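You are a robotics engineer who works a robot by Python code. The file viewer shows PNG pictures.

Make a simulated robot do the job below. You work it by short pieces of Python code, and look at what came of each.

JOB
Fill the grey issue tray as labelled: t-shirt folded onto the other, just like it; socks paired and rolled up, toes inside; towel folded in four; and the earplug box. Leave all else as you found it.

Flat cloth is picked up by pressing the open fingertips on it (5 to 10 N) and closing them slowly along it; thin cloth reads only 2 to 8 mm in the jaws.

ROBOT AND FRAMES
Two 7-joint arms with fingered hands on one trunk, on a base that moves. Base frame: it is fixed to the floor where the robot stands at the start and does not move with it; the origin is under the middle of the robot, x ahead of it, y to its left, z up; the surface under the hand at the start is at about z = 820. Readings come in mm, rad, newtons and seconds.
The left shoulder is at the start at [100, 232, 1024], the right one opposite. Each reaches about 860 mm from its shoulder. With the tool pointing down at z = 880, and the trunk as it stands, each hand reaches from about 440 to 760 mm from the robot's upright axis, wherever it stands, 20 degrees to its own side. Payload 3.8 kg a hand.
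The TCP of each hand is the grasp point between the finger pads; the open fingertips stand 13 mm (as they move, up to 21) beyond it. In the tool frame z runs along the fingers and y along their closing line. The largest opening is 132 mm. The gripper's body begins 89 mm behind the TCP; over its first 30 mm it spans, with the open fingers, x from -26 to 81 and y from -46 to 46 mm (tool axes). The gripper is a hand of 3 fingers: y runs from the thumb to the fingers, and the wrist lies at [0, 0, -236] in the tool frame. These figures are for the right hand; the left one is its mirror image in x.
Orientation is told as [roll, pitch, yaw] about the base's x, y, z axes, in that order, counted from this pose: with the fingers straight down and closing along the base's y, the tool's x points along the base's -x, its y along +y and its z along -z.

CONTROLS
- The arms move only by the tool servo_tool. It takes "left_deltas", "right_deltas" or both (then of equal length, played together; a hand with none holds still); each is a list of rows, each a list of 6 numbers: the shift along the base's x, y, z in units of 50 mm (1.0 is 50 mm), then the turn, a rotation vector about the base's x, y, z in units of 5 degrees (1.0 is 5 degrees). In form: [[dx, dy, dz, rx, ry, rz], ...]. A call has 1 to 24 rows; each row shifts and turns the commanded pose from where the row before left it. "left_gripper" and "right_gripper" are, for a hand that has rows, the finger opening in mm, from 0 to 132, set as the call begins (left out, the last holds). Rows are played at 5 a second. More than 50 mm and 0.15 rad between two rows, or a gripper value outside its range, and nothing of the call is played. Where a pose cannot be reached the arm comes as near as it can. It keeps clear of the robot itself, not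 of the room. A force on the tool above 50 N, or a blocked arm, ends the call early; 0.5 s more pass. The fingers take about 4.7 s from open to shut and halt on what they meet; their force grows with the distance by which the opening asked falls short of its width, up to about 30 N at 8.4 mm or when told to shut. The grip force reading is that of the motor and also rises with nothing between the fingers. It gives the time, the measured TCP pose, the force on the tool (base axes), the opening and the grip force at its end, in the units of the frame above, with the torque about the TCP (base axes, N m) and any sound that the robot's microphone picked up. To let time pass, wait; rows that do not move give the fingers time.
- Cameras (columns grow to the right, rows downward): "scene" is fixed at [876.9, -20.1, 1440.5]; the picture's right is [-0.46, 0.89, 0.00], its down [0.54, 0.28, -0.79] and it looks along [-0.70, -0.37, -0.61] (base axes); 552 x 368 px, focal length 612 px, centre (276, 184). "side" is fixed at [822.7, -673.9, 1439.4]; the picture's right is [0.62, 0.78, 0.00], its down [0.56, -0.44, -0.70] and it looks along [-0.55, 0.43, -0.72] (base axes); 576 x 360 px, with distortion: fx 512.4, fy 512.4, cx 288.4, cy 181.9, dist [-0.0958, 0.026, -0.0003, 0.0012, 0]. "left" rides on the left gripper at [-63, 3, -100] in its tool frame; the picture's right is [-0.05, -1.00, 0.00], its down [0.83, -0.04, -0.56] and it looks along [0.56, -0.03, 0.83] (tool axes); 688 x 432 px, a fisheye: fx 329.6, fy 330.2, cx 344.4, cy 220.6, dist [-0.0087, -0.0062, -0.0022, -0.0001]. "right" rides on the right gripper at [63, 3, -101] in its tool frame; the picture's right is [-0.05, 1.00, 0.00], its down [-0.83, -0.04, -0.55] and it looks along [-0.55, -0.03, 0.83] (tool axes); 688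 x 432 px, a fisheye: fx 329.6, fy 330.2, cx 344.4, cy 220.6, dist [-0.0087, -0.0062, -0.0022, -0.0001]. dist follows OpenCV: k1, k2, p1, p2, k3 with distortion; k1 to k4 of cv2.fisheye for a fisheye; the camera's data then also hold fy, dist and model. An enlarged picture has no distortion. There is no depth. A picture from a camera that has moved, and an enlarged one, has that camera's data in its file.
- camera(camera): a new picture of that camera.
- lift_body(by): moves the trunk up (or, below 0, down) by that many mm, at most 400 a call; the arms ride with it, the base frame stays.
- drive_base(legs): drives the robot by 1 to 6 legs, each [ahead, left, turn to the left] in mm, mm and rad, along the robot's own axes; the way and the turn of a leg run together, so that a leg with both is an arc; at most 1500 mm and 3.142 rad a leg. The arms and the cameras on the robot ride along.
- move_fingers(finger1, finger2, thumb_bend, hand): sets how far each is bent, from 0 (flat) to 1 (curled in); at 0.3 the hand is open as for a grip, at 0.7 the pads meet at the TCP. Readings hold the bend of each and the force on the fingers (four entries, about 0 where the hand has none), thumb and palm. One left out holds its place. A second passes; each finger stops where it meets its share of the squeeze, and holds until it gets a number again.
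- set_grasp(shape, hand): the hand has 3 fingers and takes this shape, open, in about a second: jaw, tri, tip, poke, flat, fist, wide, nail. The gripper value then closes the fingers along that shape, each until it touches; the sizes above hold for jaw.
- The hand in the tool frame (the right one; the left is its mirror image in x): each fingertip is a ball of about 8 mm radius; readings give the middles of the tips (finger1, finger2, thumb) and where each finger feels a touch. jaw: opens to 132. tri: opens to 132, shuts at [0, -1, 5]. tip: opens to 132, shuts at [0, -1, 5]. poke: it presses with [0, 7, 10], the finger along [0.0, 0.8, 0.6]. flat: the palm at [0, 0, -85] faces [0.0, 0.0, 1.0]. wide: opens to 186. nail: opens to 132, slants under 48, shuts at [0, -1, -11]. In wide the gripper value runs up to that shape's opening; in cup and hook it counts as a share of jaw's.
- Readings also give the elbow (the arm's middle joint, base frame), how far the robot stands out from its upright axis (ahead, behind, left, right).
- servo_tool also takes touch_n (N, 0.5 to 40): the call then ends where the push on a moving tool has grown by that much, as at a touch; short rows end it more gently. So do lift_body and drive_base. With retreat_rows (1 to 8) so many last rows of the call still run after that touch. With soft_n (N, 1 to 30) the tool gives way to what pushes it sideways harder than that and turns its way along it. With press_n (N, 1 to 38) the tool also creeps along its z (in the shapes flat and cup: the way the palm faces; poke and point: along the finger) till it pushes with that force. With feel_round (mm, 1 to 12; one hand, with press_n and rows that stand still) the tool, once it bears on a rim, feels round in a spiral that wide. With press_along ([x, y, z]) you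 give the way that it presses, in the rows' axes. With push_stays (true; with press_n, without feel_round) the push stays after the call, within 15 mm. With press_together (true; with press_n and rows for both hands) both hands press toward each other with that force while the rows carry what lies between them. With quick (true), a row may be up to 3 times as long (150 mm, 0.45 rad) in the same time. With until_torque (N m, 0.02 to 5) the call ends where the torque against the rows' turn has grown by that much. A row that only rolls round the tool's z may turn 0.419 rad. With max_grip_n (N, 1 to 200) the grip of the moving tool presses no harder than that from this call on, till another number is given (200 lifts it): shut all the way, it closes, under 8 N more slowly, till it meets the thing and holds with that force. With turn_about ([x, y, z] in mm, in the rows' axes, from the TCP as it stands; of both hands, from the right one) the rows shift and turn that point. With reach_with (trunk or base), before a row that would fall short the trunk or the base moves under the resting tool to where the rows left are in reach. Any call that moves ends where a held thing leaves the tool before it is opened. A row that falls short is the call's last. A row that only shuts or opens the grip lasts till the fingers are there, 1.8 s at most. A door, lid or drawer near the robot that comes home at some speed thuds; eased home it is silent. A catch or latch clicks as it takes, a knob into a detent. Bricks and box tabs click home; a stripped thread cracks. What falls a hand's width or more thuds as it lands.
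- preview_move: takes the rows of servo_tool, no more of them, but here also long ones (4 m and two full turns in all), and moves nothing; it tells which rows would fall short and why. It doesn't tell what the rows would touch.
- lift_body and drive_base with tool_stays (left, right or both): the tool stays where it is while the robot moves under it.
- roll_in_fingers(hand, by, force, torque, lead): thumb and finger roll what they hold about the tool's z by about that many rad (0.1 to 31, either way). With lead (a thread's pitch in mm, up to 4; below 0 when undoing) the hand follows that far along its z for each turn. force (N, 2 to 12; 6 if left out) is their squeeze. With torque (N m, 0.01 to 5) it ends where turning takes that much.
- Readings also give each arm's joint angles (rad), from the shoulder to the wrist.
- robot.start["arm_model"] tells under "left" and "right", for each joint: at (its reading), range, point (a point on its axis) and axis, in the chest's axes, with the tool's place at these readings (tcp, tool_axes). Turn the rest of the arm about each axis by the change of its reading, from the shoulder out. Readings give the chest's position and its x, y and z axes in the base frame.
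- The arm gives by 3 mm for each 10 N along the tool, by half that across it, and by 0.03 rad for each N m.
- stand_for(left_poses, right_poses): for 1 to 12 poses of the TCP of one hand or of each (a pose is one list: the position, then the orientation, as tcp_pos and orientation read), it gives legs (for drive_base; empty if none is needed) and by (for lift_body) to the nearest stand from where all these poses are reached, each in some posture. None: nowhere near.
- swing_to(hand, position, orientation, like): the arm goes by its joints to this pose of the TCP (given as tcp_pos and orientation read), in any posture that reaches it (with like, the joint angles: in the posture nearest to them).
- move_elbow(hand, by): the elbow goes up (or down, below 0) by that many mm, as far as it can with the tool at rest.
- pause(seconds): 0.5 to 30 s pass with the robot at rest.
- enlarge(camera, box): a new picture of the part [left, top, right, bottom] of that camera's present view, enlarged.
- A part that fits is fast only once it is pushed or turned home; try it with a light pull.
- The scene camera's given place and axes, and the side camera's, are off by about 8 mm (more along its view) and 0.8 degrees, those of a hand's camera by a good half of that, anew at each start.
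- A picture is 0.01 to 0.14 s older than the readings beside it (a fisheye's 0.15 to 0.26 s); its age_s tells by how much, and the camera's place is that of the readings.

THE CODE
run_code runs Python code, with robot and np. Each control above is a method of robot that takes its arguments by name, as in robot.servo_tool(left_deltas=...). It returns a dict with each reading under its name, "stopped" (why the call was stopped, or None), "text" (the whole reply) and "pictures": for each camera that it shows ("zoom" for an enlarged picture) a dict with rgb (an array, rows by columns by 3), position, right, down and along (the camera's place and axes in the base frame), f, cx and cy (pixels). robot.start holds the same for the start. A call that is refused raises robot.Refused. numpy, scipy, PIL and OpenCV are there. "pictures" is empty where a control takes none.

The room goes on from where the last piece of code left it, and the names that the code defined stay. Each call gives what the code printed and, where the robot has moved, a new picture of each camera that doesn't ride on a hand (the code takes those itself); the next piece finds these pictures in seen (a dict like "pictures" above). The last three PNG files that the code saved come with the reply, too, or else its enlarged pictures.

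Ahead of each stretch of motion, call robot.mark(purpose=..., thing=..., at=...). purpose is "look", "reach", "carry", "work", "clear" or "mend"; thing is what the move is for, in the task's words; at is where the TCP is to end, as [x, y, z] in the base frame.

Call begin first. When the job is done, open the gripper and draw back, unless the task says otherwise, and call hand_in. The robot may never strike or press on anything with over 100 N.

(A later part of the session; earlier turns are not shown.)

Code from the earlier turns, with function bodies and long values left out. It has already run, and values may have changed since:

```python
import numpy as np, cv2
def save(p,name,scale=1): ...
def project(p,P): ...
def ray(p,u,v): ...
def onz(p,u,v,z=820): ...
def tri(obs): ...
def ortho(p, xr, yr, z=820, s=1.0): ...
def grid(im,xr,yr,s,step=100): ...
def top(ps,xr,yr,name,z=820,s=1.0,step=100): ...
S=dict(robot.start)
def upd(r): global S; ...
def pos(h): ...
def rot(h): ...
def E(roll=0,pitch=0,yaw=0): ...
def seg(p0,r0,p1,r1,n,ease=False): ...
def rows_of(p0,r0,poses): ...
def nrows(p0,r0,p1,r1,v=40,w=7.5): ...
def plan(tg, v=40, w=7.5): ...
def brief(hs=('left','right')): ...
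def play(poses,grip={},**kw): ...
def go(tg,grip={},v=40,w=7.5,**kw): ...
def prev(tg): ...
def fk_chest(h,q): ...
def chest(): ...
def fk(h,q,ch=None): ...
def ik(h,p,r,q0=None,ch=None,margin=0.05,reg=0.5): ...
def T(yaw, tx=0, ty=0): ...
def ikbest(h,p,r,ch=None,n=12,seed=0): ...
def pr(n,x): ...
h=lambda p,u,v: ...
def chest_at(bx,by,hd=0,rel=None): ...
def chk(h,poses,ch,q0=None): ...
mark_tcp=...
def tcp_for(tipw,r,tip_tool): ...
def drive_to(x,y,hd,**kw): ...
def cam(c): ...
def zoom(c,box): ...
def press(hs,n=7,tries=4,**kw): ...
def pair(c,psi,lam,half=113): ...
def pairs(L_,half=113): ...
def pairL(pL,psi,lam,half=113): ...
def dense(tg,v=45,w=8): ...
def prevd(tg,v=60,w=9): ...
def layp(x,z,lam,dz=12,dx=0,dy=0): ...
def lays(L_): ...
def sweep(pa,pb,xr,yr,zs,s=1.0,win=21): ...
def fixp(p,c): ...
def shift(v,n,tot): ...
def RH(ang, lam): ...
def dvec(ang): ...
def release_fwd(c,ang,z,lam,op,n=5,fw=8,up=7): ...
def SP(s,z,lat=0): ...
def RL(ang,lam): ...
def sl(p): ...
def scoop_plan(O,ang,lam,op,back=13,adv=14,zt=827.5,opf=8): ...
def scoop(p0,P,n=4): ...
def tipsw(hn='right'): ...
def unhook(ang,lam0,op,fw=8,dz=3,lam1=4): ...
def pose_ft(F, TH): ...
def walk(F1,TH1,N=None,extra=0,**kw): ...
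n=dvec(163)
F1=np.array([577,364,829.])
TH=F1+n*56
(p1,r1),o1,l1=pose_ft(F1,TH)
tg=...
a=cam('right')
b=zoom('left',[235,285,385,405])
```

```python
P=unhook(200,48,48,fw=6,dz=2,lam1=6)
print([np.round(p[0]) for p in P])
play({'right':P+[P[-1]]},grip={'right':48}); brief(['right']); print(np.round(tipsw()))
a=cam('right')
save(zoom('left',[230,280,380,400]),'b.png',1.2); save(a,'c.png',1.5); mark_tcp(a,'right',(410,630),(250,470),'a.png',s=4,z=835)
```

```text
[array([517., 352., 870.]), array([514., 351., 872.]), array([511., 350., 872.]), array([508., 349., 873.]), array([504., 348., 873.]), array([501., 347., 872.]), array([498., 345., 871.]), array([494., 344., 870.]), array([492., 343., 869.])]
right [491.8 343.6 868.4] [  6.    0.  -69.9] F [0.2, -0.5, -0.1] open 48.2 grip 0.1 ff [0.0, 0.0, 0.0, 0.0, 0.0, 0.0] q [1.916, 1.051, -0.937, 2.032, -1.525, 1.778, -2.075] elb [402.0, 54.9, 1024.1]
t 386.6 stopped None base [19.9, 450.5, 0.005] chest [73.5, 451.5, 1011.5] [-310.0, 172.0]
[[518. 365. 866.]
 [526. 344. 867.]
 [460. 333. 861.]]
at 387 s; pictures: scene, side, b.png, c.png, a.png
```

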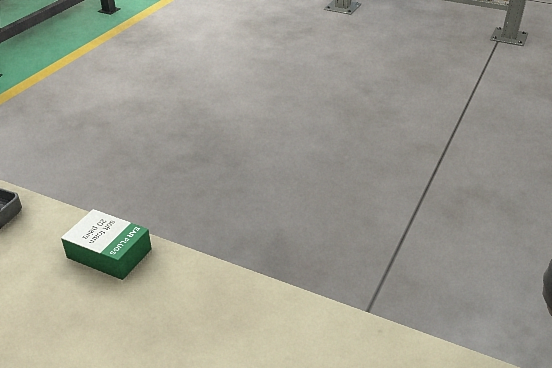

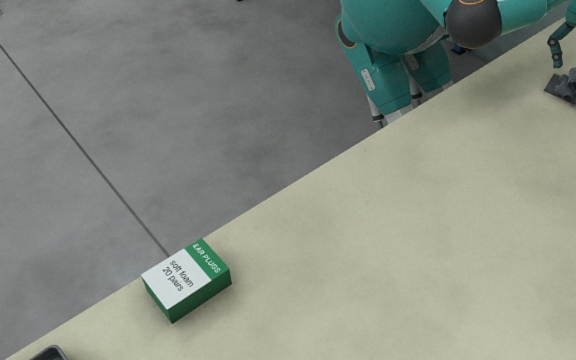

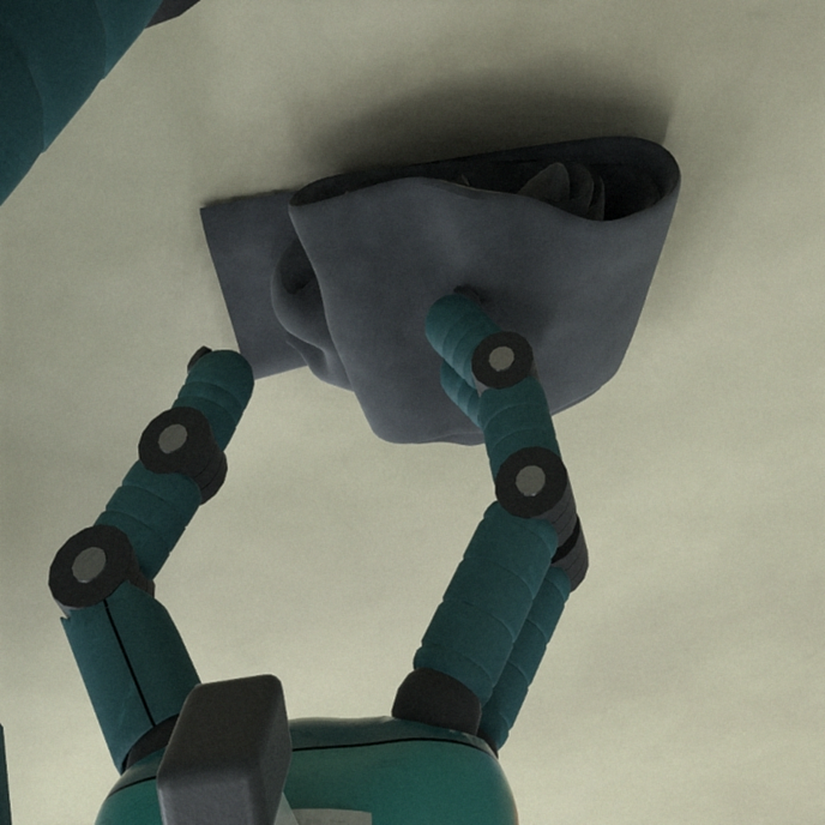

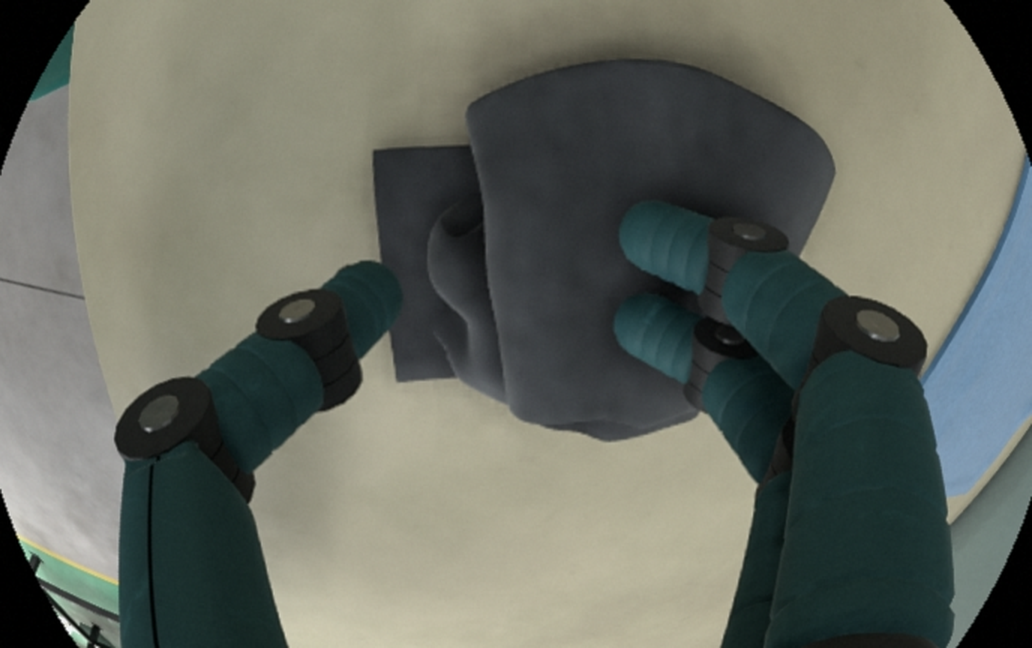

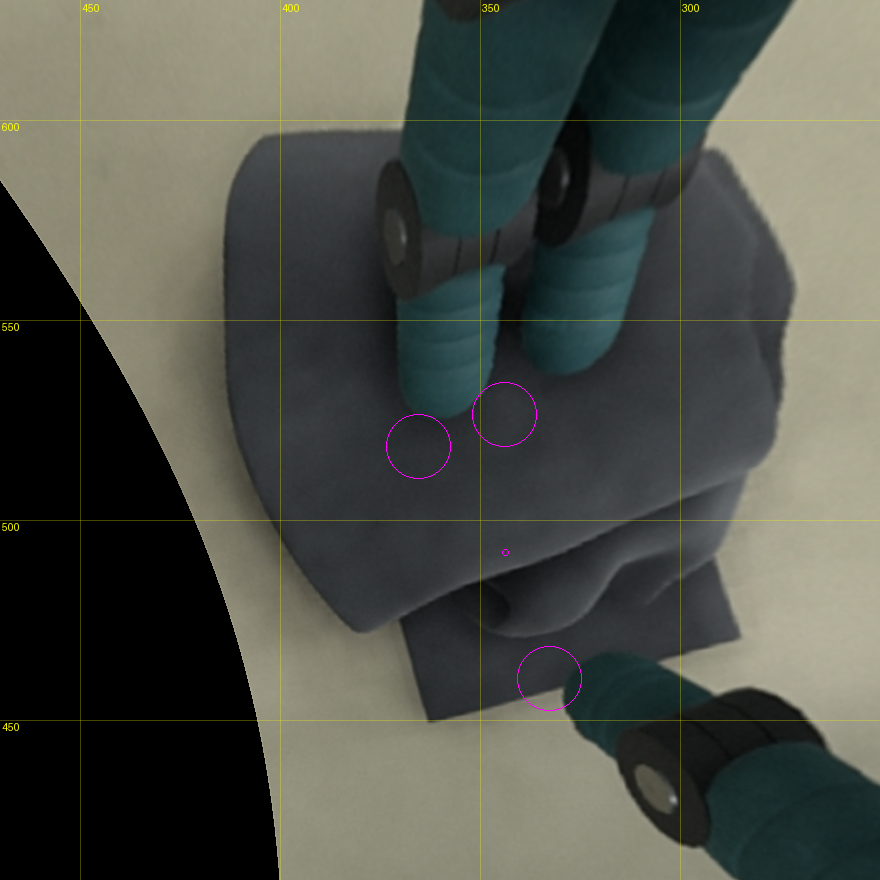

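```python
robot.mark(purpose='reach',thing='sock roll',at=[545,356,848])
n=dvec(192)
TH=np.array([503,347,858.]); F1=TH-n*92; F1[2]=829
(p1,r1),o1,l1=pose_ft(F1,TH); print(np.round(p1),o1,l1,np.round(F1))
tg={'right':[(pos('right')+[2,0,26],None),(p1+[0,0,52],r1)]}
if prevd({'right':tg['right']+[(p1,r1)]}):
    go(tg,v=[10,12],w=5,grip={'right':float(o1)}); brief(['right']); print(np.round(tipsw()))
a=cam('right'); b=zoom('left',[240,280,390,400]); save(b,'b.png',1.2); save(a,'c.png',1.5)
mark_tcp(a,'right',(420,640),(250,470),'a.png',s=4,z=846)
```

```text
[550. 357. 848.] 79.46242791885342 -17.495757877186442 [593. 366. 829.]
every row is in reach
right [549.8 356.9 900.1] [-17.5  -0.2 -78.4] F [-0.4, -0.4, -0.1] open 78.7 grip 0.1 ff [0.0, 0.0, 0.0, 0.1, 0.0, 0.0] q [2.281, 0.836, -1.408, 1.29, -1.124, 1.862, -2.339] elb [427.1, 144.0, 1097.0]
t 389.0 stopped None base [19.9, 450.6, 0.005] chest [73.4, 451.4, 1011.6] [-310.0, 172.0]
[[590. 377. 881.]
 [595. 354. 881.]
 [504. 347. 910.]]
at 389 s; pictures: scene, side, b.png, c.png, a.png
```

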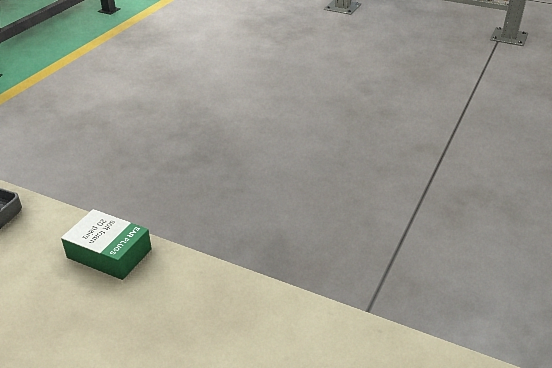

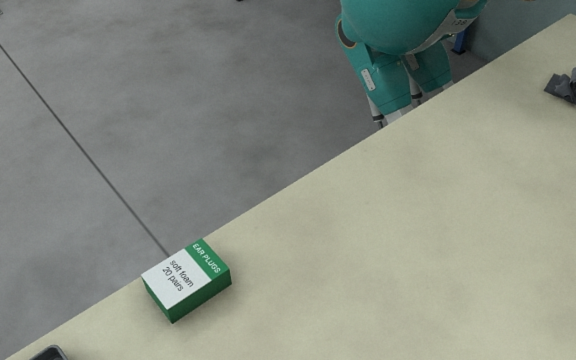

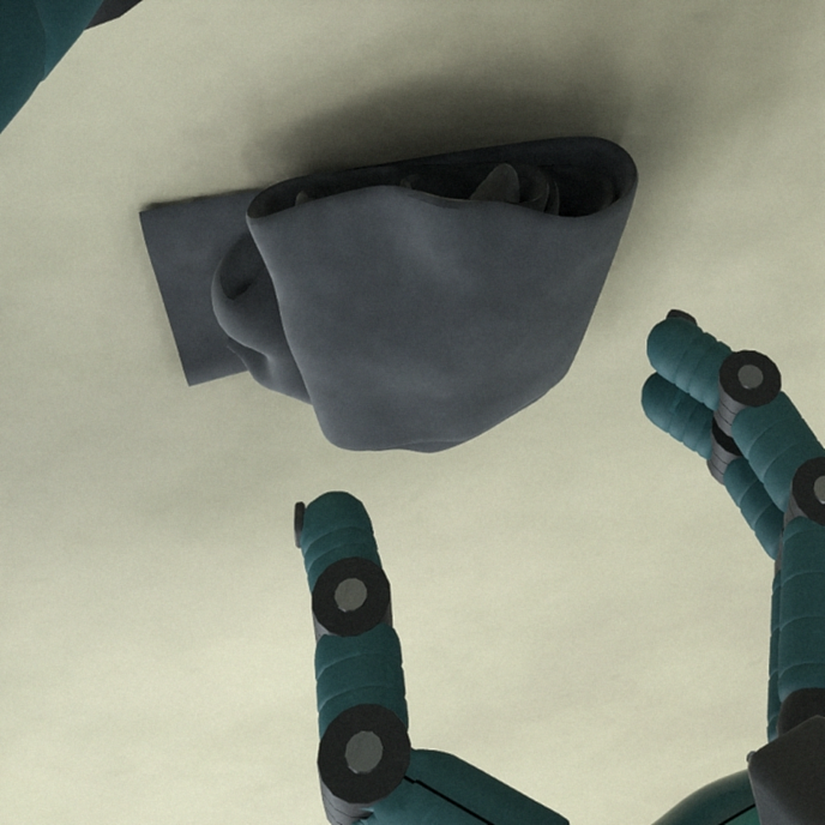

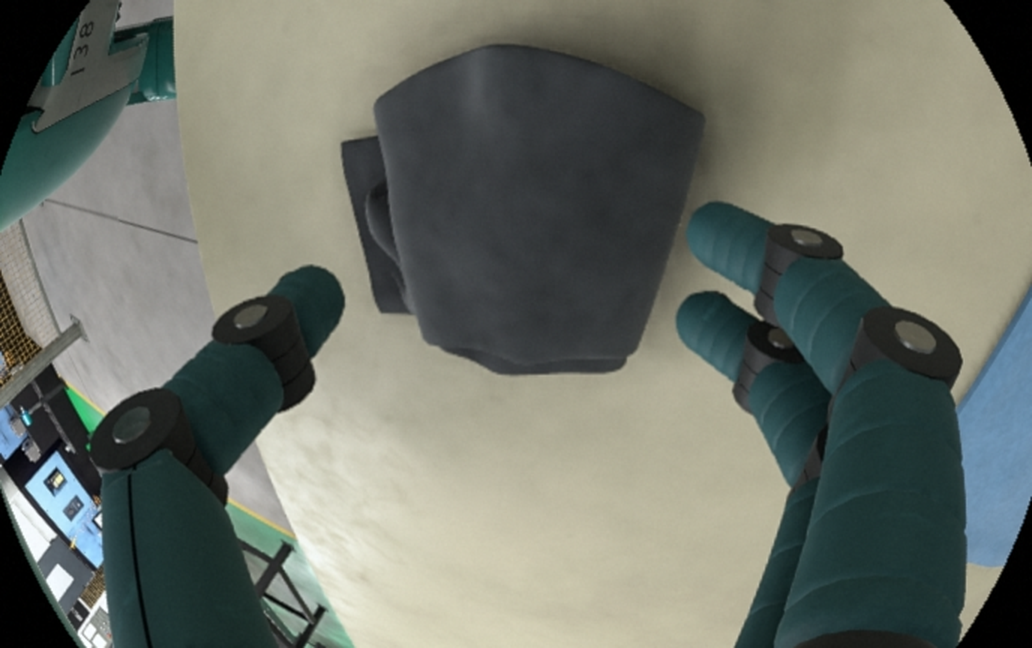

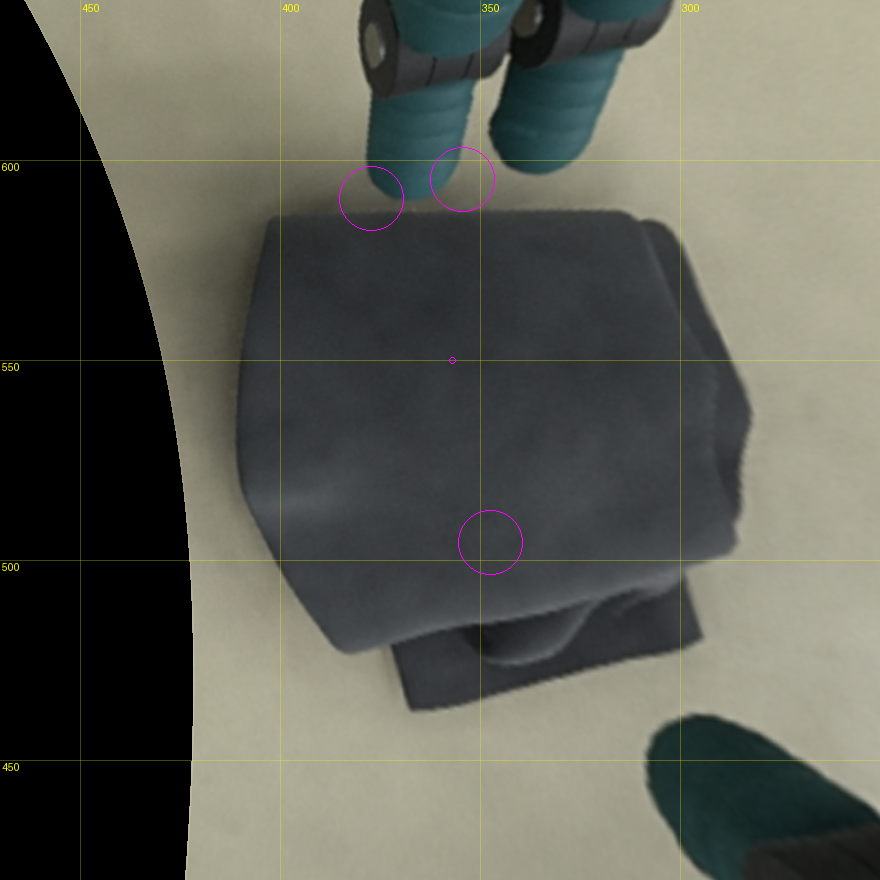

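```python
n=dvec(188)
TH=np.array([485,345,856.]); F1=TH-n*115; F1[2]=829.5
(p1,r1),o1,l1=pose_ft(F1,TH); print(np.round(p1),o1,l1,np.round(F1))
go({'right':[(p1+[0,0,34],r1),(p1,r1)]},v=[6,8],w=4,grip={'right':float(o1)}); brief(['right']); print(np.round(tipsw()))
save(cam('right'),'a.png',1.2)
if S['right_wrist_force'][2]<8:
    TH2=np.array([503,347.5,851.]); F2=TH2-n*44; F2[2]=831
    print(pose_ft(F2,TH2)[1:])
    walk(F2,TH2,extra=1,max_grip_n=10); brief(['right']); print(np.round(tipsw()))
a=cam('right'); b=zoom('left',[240,280,390,400]); save(b,'b.png',1.2); save(a,'c.png',1.5)
```

```text
[544. 353. 848.] 101.01377038295153 -12.97642188001206 [599. 361. 830.]
right [543.7 353.6 847.4] [-12.7   0.  -81.6] F [-0.2, -0.5, -0.1] open 99.9 grip 0.1 ff [0.0, 0.0, 0.0, 0.0, 0.0, 0.0] q [2.194, 0.909, -1.414, 1.482, -1.211, 1.695, -2.22] elb [424.1, 116.0, 1076.0]
t 391.2 stopped None base [19.9, 450.5, 0.005] chest [73.5, 451.5, 1011.5] [-310.0, 172.0]
[[596. 374. 829.]
 [600. 350. 829.]
 [485. 345. 856.]]
(np.float64(31.332183894378268), np.float64(-24.443954780416547))
right [526.8 350.7 844.7] [-24.4  -0.2 -82.4] F [0.0, -0.6, 0.0] open 23.9 grip 0.8 ff [0.0, 0.0, 0.0, 0.0, 0.0, 0.1] q [2.164, 0.841, -1.419, 1.335, -1.096, 1.831, -2.262] elb [432.0, 134.9, 1062.0]
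t 394.4 stopped None base [19.9, 450.5, 0.005] chest [73.6, 451.5, 1011.5] [-310.0, 172.0]
[[537. 365. 833.]
 [540. 340. 834.]
 [502. 348. 851.]]
at 394 s; pictures: scene, side, a.png, b.png, c.png
```

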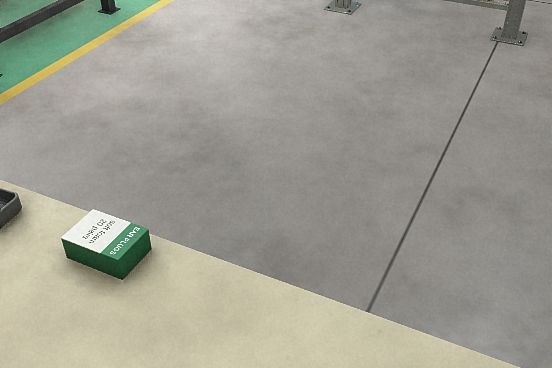

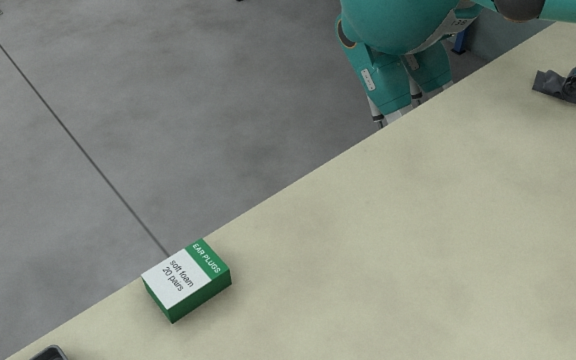

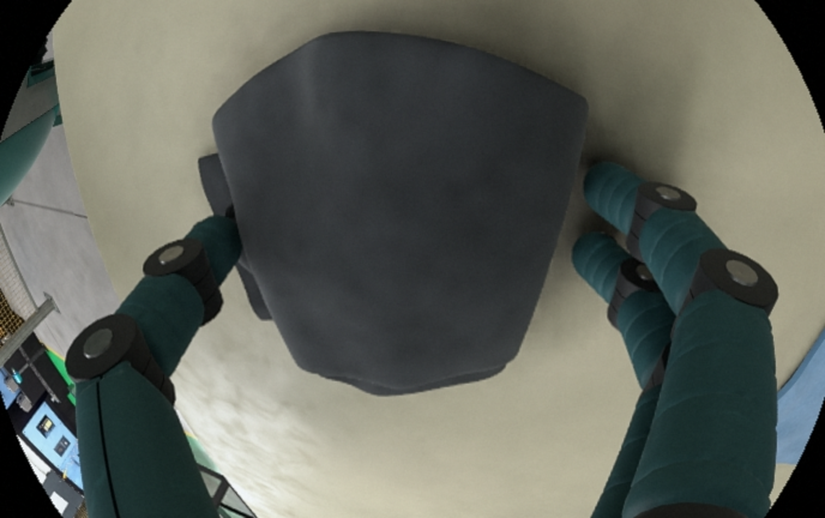

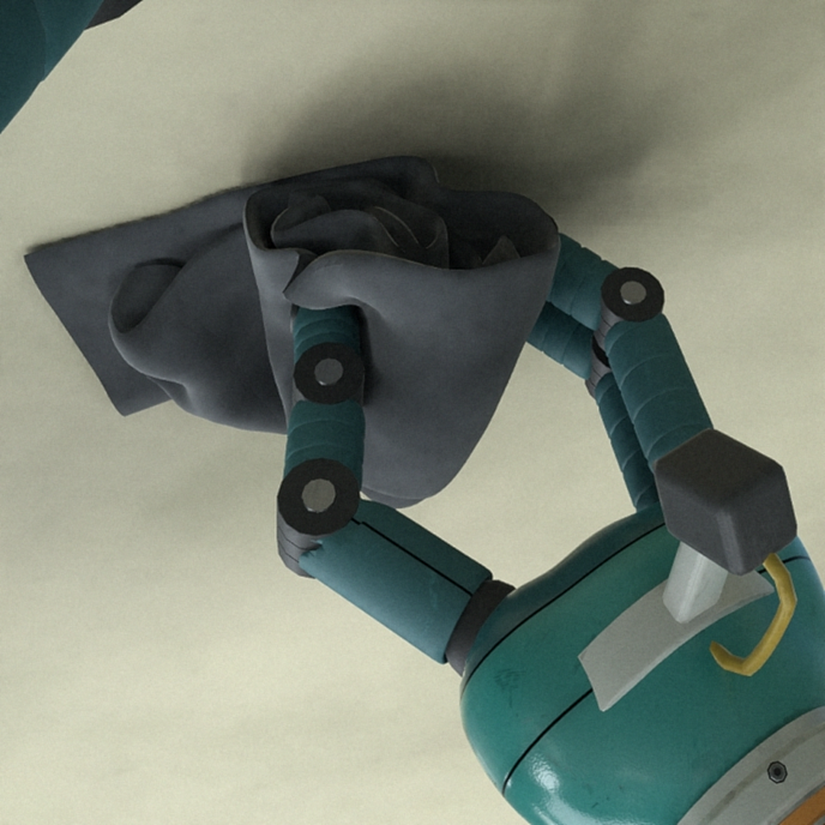

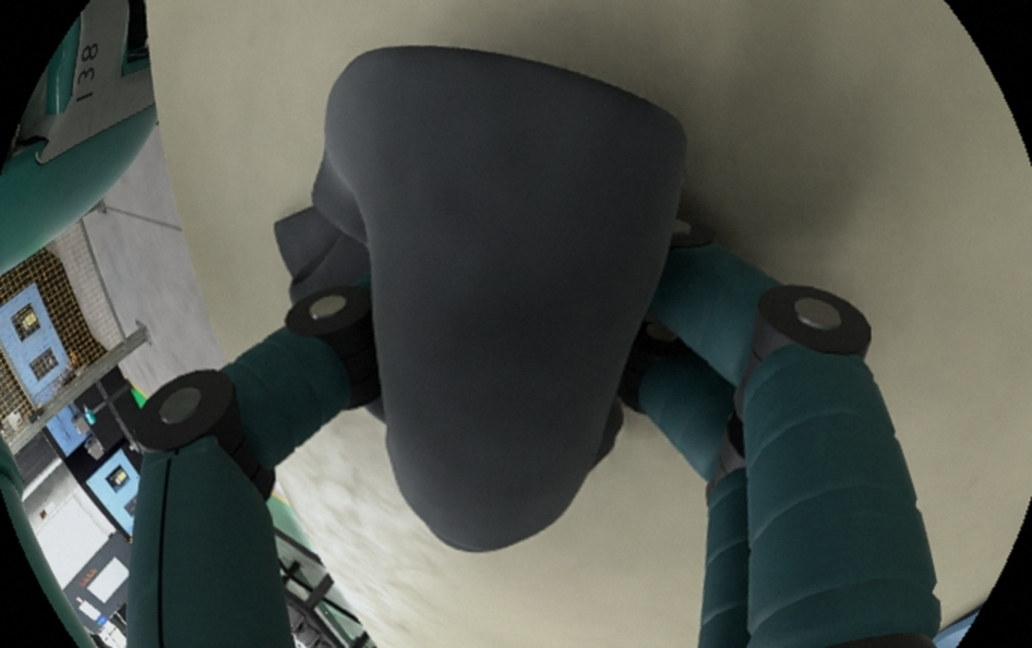

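```python
robot.mark(purpose='carry',thing='sock roll to the tray',at=[510,-820,868])
tg={'right':[(np.array([540,353,885.]),RH(187,-20)),(np.array([565,365,1000.]),RH(184,-8))]}
if prevd(tg):
    go(tg,v=[10,24],w=5,grip={'right':16}); brief(['right'])
a=cam('right'); b=cam('left'); save(b,'b.png',1.5); save(a,'c.png',1.5)
```

```text
every row is in reach
right [ 564.9  365.6 1000.3] [ -8.1   0.1 -85.5] F [0.1, -0.5, -0.6] open 15.3 grip 1.4 ff [0.1, 0.1, 0.0, 0.0, 0.0, 0.0] q [2.485, 0.857, -1.421, 1.22, -1.093, 1.888, -2.241] elb [408.1, 149.9, 1157.1]
t 396.9 stopped None base [19.9, 450.6, 0.005] chest [73.7, 451.5, 1011.0] [-310.0, 172.0]
at 398 s; pictures: scene, side, b.png, c.png
```

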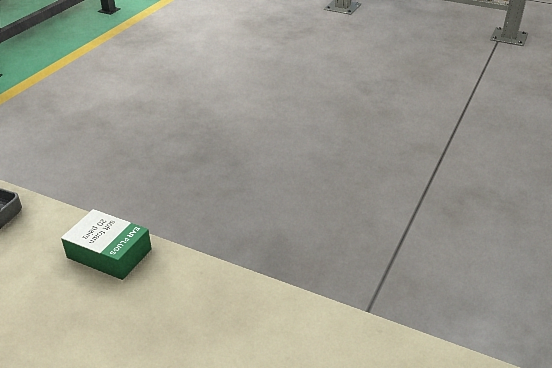

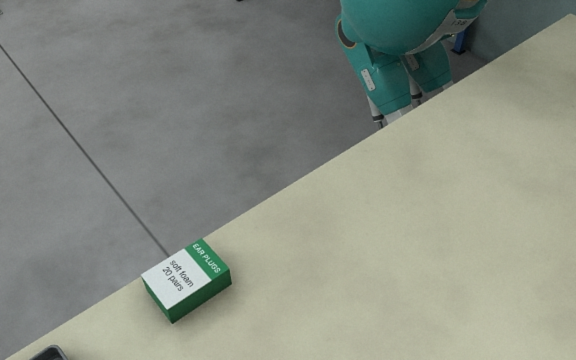

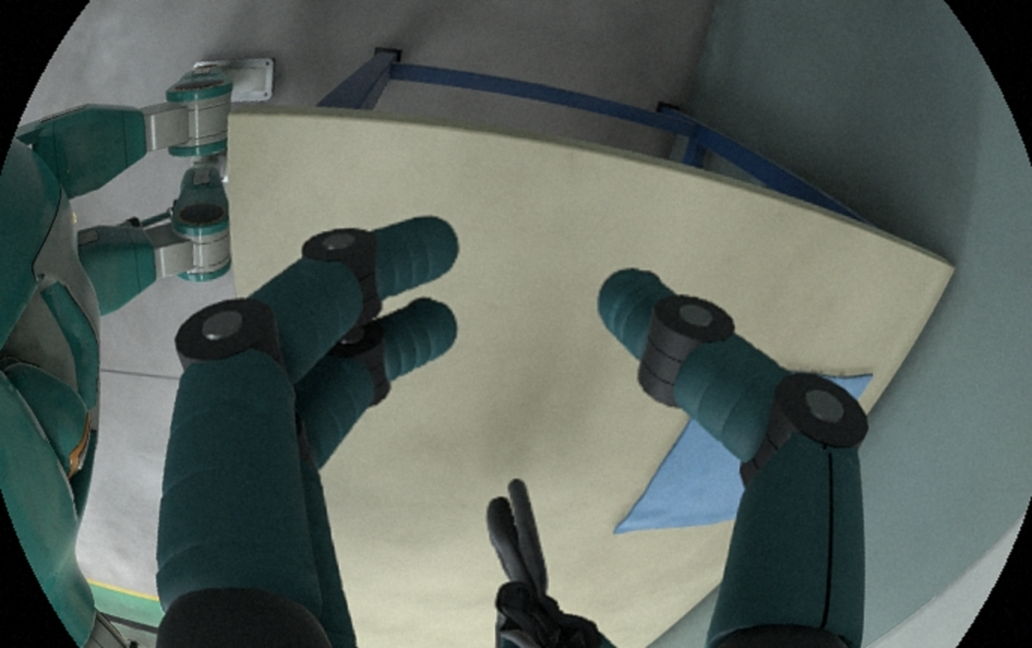

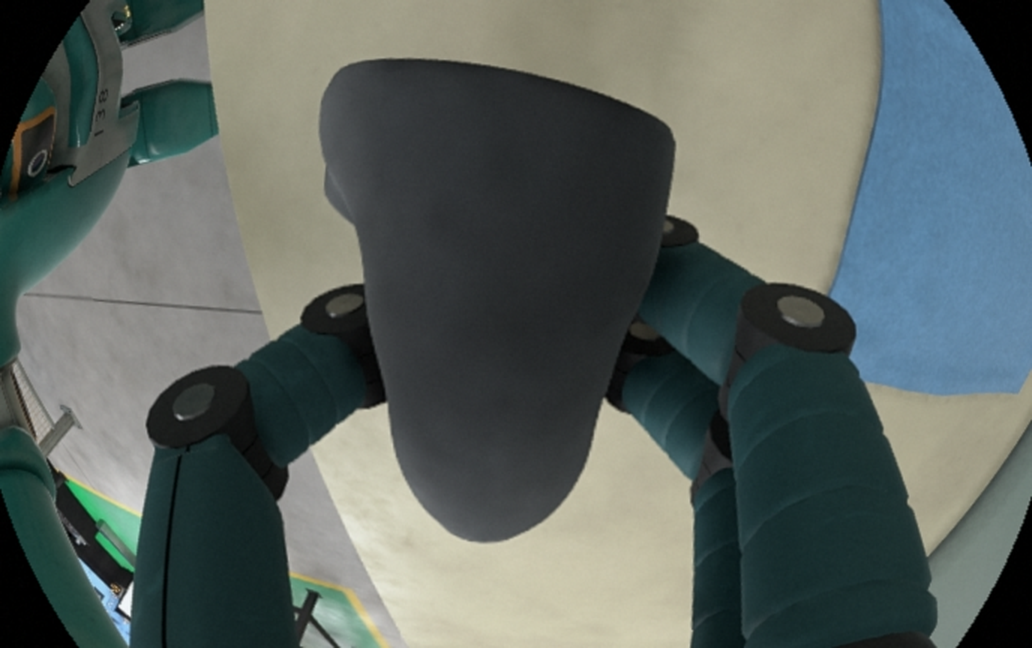

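```python
drive_to(-60,-735,0.3); brief()
a=cam('right'); b=cam('left'); save(b,'b.png',1.5); save(a,'c.png',1.5)
save(zoom('side',[0,200,240,360]),'a.png',1.3)
```

```text
left [ 392.3 -524.  1016.6] [-10.1   1.5 100.1] F [0.2, 0.7, -0.1] open 35.2 grip 0.0 ff [0.1, 0.0, 0.1, 0.0, 0.0, 0.1] q [2.485, 1.442, -1.253, 2.004, -1.169, 1.78, 1.34] elb [225.0, -271.0, 1153.9]
right [ 487.6 -819.3  999.6] [ -8.2   0.1 -85.4] F [0.2, -0.7, -0.6] open 14.4 grip 0.7 ff [0.0, 0.0, 0.0, 0.0, 0.0, 0.0] q [2.484, 0.857, -1.421, 1.22, -1.093, 1.888, -2.241] elb [331.0, -1035.0, 1156.0]
t 408.9 stopped None base [-56.9, -734.3, 0.006] chest [-3.8, -734.5, 1011.0] [-310.0, 171.0]
at 410 s; pictures: scene, side, b.png, c.png, a.png
```

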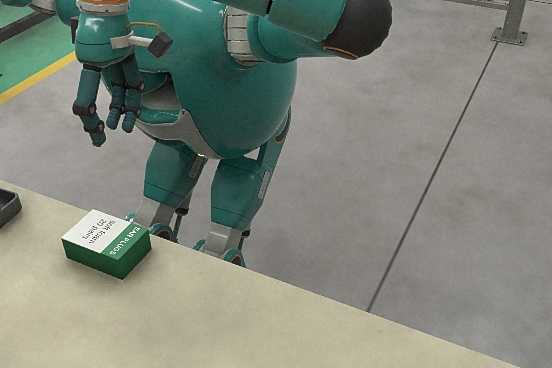

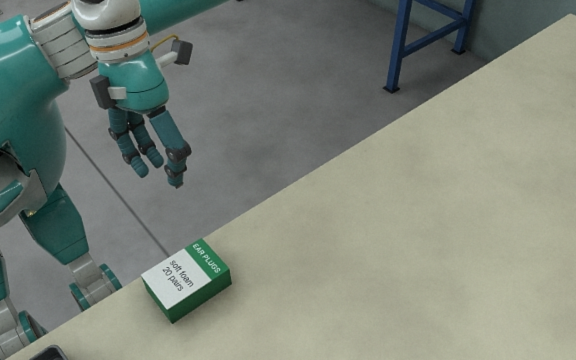

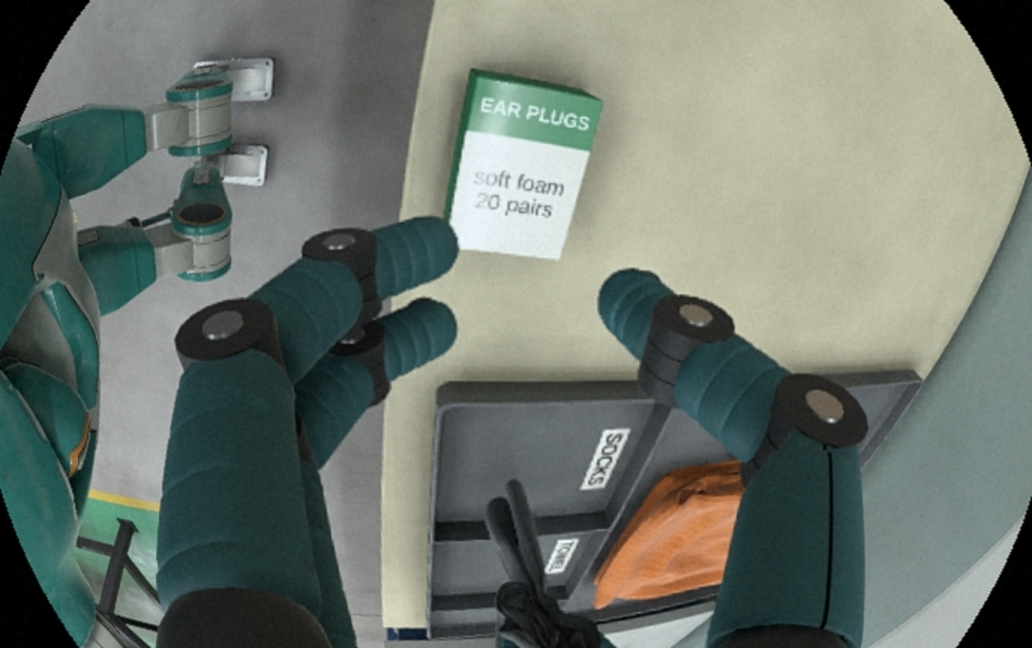

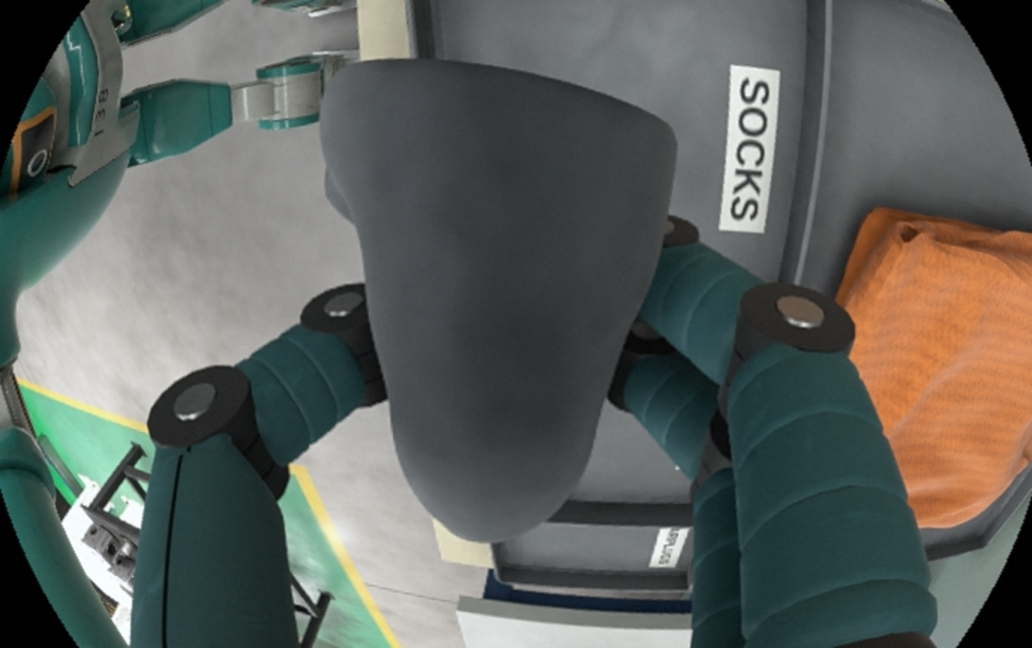

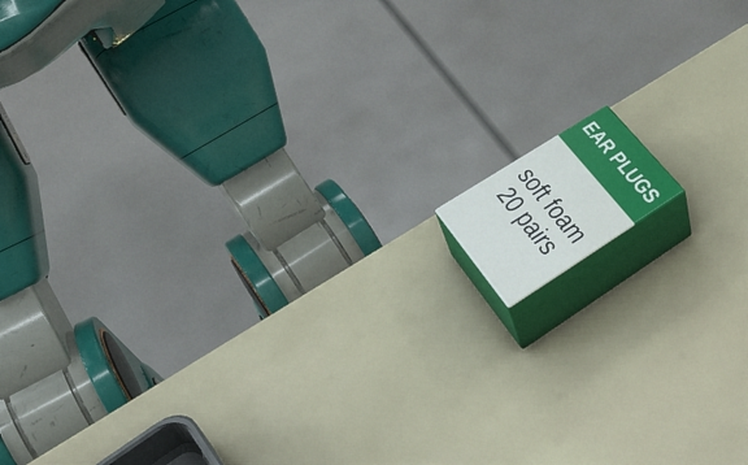

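```python
b=cam('left')
def ony(p,u,v,y):
    o,dd=ray(p,u,v); return o+dd*(y-o[1])/dd[1]
for px in [(515,480),(497,498),(520,590)]:
    print([np.round(ony(b,px[0]/1.5,px[1]/1.5,y)) for y in (-770,-785,-800)])
top([b],(350,700),(-1000,-650),'a.png',z=823,s=2.5,step=50)
save(zoom('left',[290,300,420,432]),'b.png',1.2)
```

```text
[array([ 471., -770.,  883.]), array([ 477., -785.,  871.]), array([ 482., -800.,  860.])]
[array([ 454., -770.,  901.]), array([ 458., -785.,  890.]), array([ 463., -800.,  879.])]
[array([ 457., -770.,  979.]), array([ 462., -785.,  973.]), array([ 467., -800.,  966.])]
at 410 s; pictures: a.png, b.png
```

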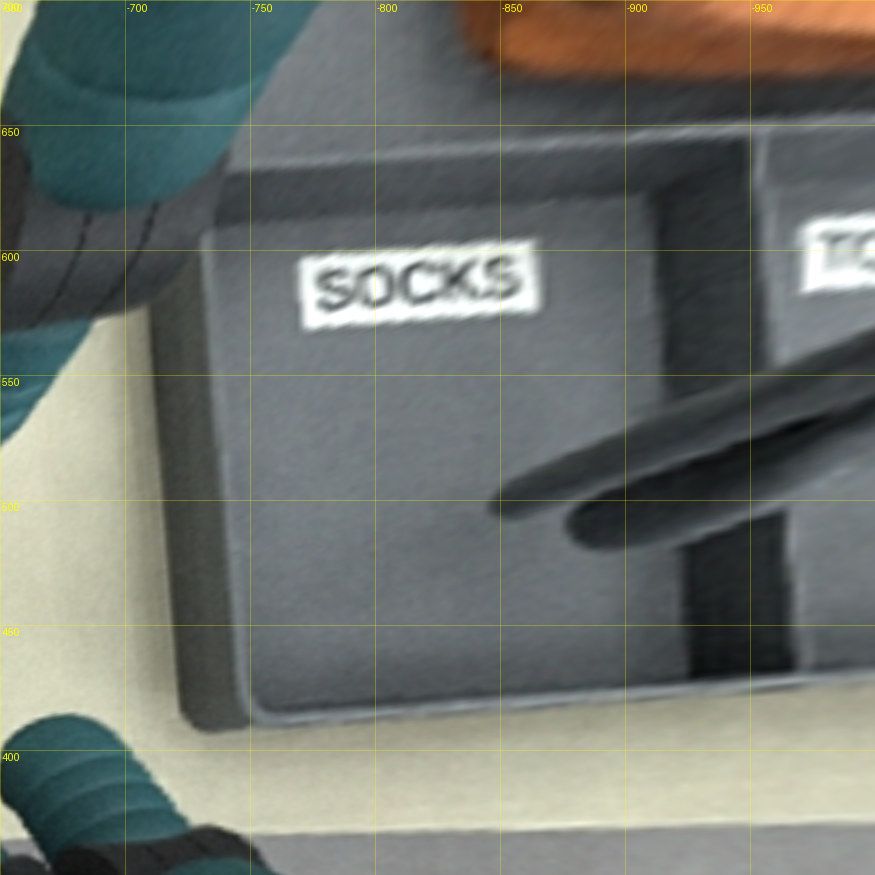

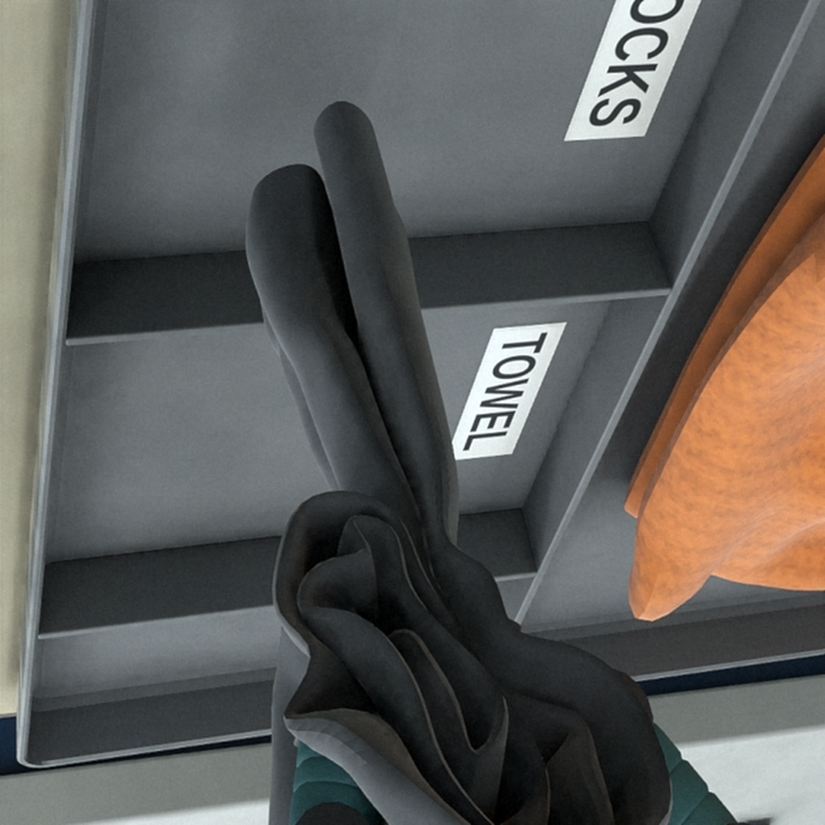

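```python
A0=184
tg={'right':[(np.array([476,-819,958.]),RH(A0,-16)),(np.array([512,-817,932.]),RH(A0,-16)),(np.array([552,-814,893.]),RH(A0,-8))]}
if prevd({'right':tg['right']+[(np.array([545,-815,872.]),RH(A0,10)),(np.array([527,-816,864.]),RH(A0,30))]}):
    go(tg,v=[14,9,9],w=4); brief(['right'])
save(zoom('left',[290,270,440,420]),'b.png',1.2); save(cam('right'),'c.png',1.5)
```

```text
every row is in reach
right [ 552.3 -814.5  892.6] [ -8.1  -0.1 -86. ] F [0.1, -0.5, -0.3] open 14.3 grip 0.4 ff [0.0, 0.1, 0.0, 0.0, 0.1, 0.0] q [2.339, 0.723, -1.538, 1.004, -1.18, 1.721, -2.417] elb [355.9, -1001.8, 1105.0]
t 413.1 stopped None base [-56.9, -734.4, 0.006] chest [-3.9, -734.8, 1011.3] [-310.0, 171.0]
at 413 s; pictures: scene, side, b.png, c.png
```

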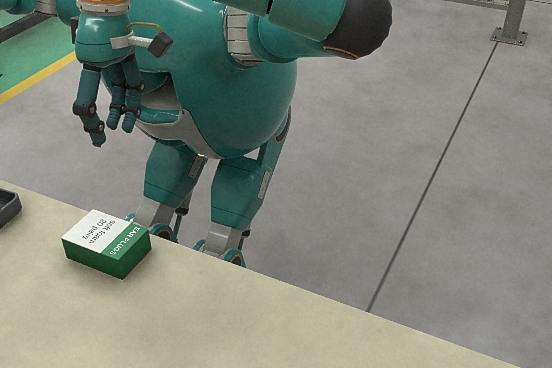

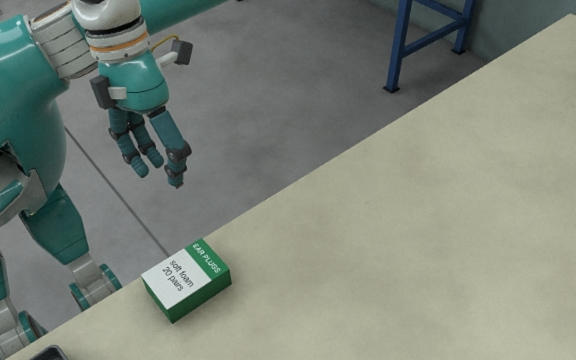

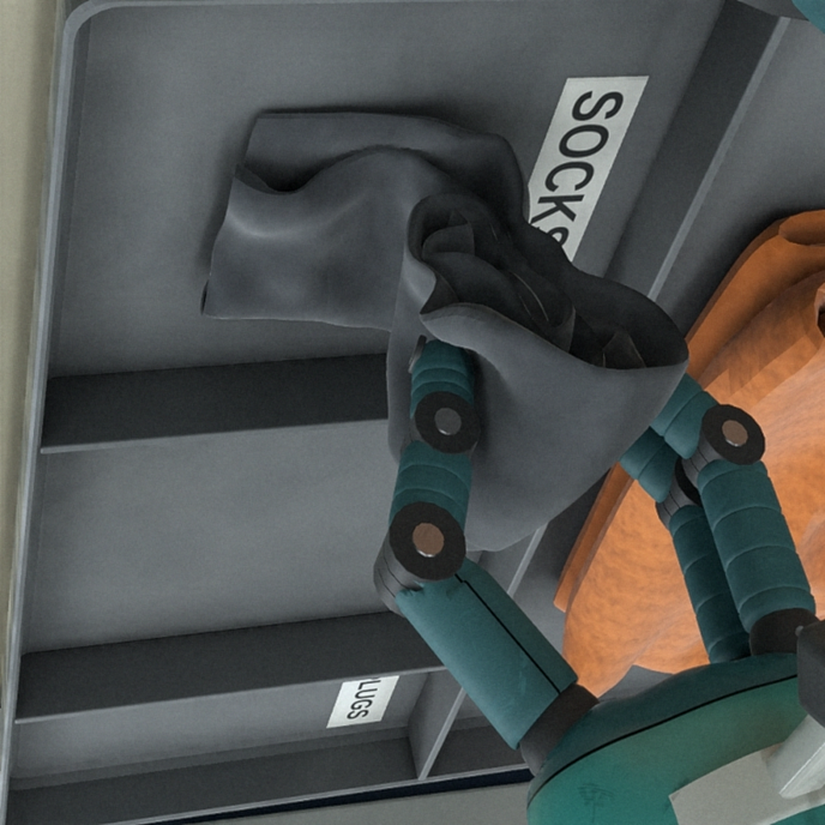

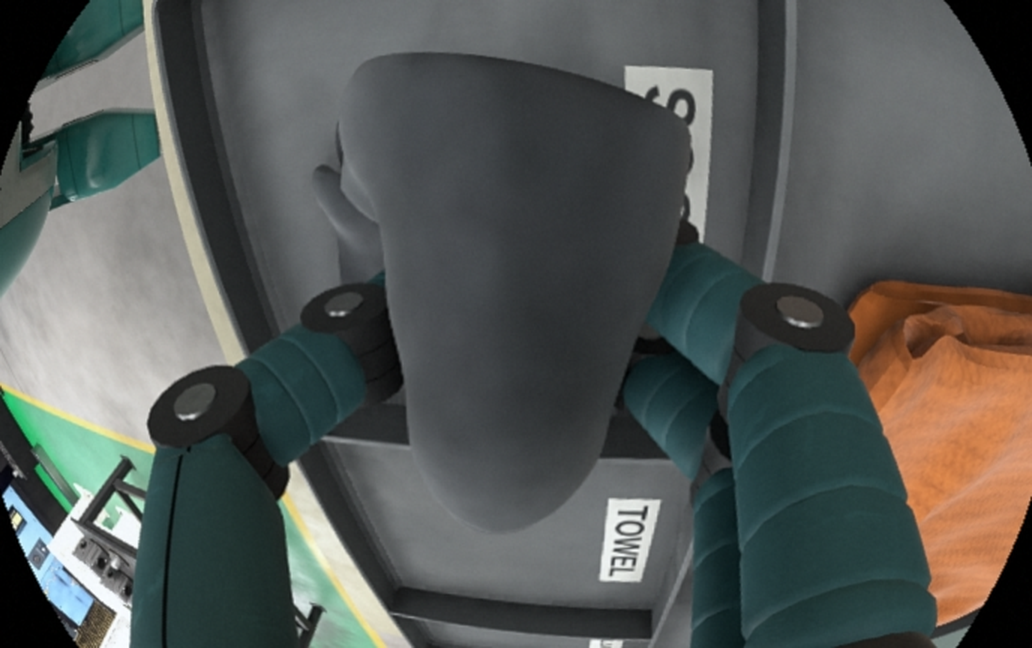

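```python
b=zoom('left',[290,270,440,420])
for px in [(258,115),(203,316),(390,328),(480,135)]:
    print(np.round(onz(b,px[0]/1.2,px[1]/1.2,826)))
print(np.round(tipsw()))
for px in [(425,200),(690,350),(425,315)]:
    print([np.round(ony(b,px[0]/1.2,px[1]/1.2,y)) for y in (-760,-775)])
```

```text
[ 474. -789.  826.]
[ 477. -888.  826.]
[ 546. -897.  826.]
[ 548. -796.  826.]
[[ 563. -802.  884.]
 [ 564. -826.  885.]
 [ 530. -816.  891.]]
[array([ 505., -760.,  880.]), array([ 512., -775.,  868.])]
[array([ 564., -760.,  926.]), array([ 575., -775.,  916.])]
[array([ 496., -760.,  915.]), array([ 503., -775.,  905.])]
at 413 s; pictures: 524_zoom.png
```

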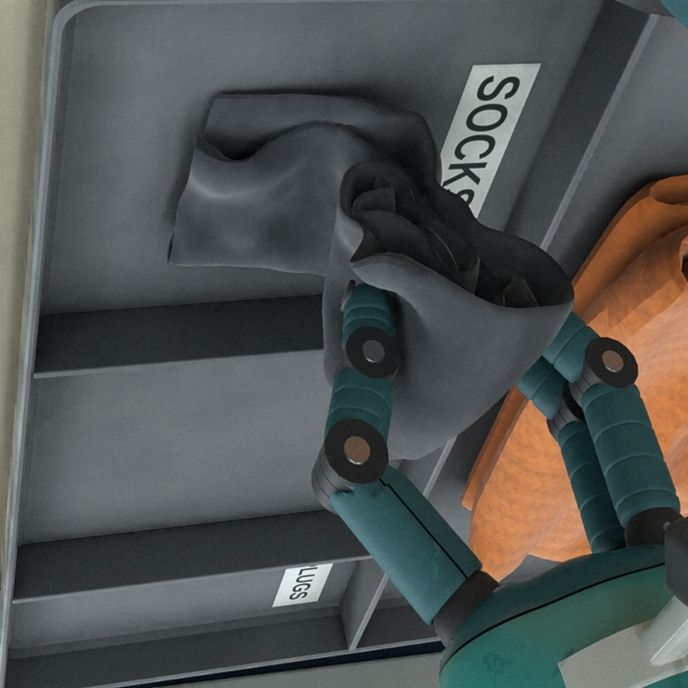

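```python
tg={'right':[(np.array([549,-817,878.]),RH(A0,14)),(np.array([538,-820,870.]),RH(A0,34)),(np.array([527,-823,866.]),RH(A0,48))]}
if prevd(tg):
    go(tg,v=7,w=6); brief(['right']); print(np.round(tipsw()))
save(zoom('left',[280,260,430,410]),'b.png',1.2); save(cam('right'),'c.png',1.5)
```

```text
every row is in reach
right [ 525.9 -823.4  866.4] [ 48.3   0.1 -85.8] F [0.5, -0.5, -0.6] open 14.1 grip 0.8 ff [0.0, 0.0, 0.0, 0.1, 0.1, 0.0] q [2.349, 1.107, -1.723, 2.21, -2.302, 1.278, -1.375] elb [314.1, -1119.0, 1116.9]
t 415.8 stopped None base [-56.9, -734.4, 0.006] chest [-4.0, -735.0, 1011.0] [-310.0, 171.0]
[[ 538. -810.  871.]
 [ 539. -835.  871.]
 [ 515. -824.  847.]]
at 416 s; pictures: scene, side, b.png, c.png
```

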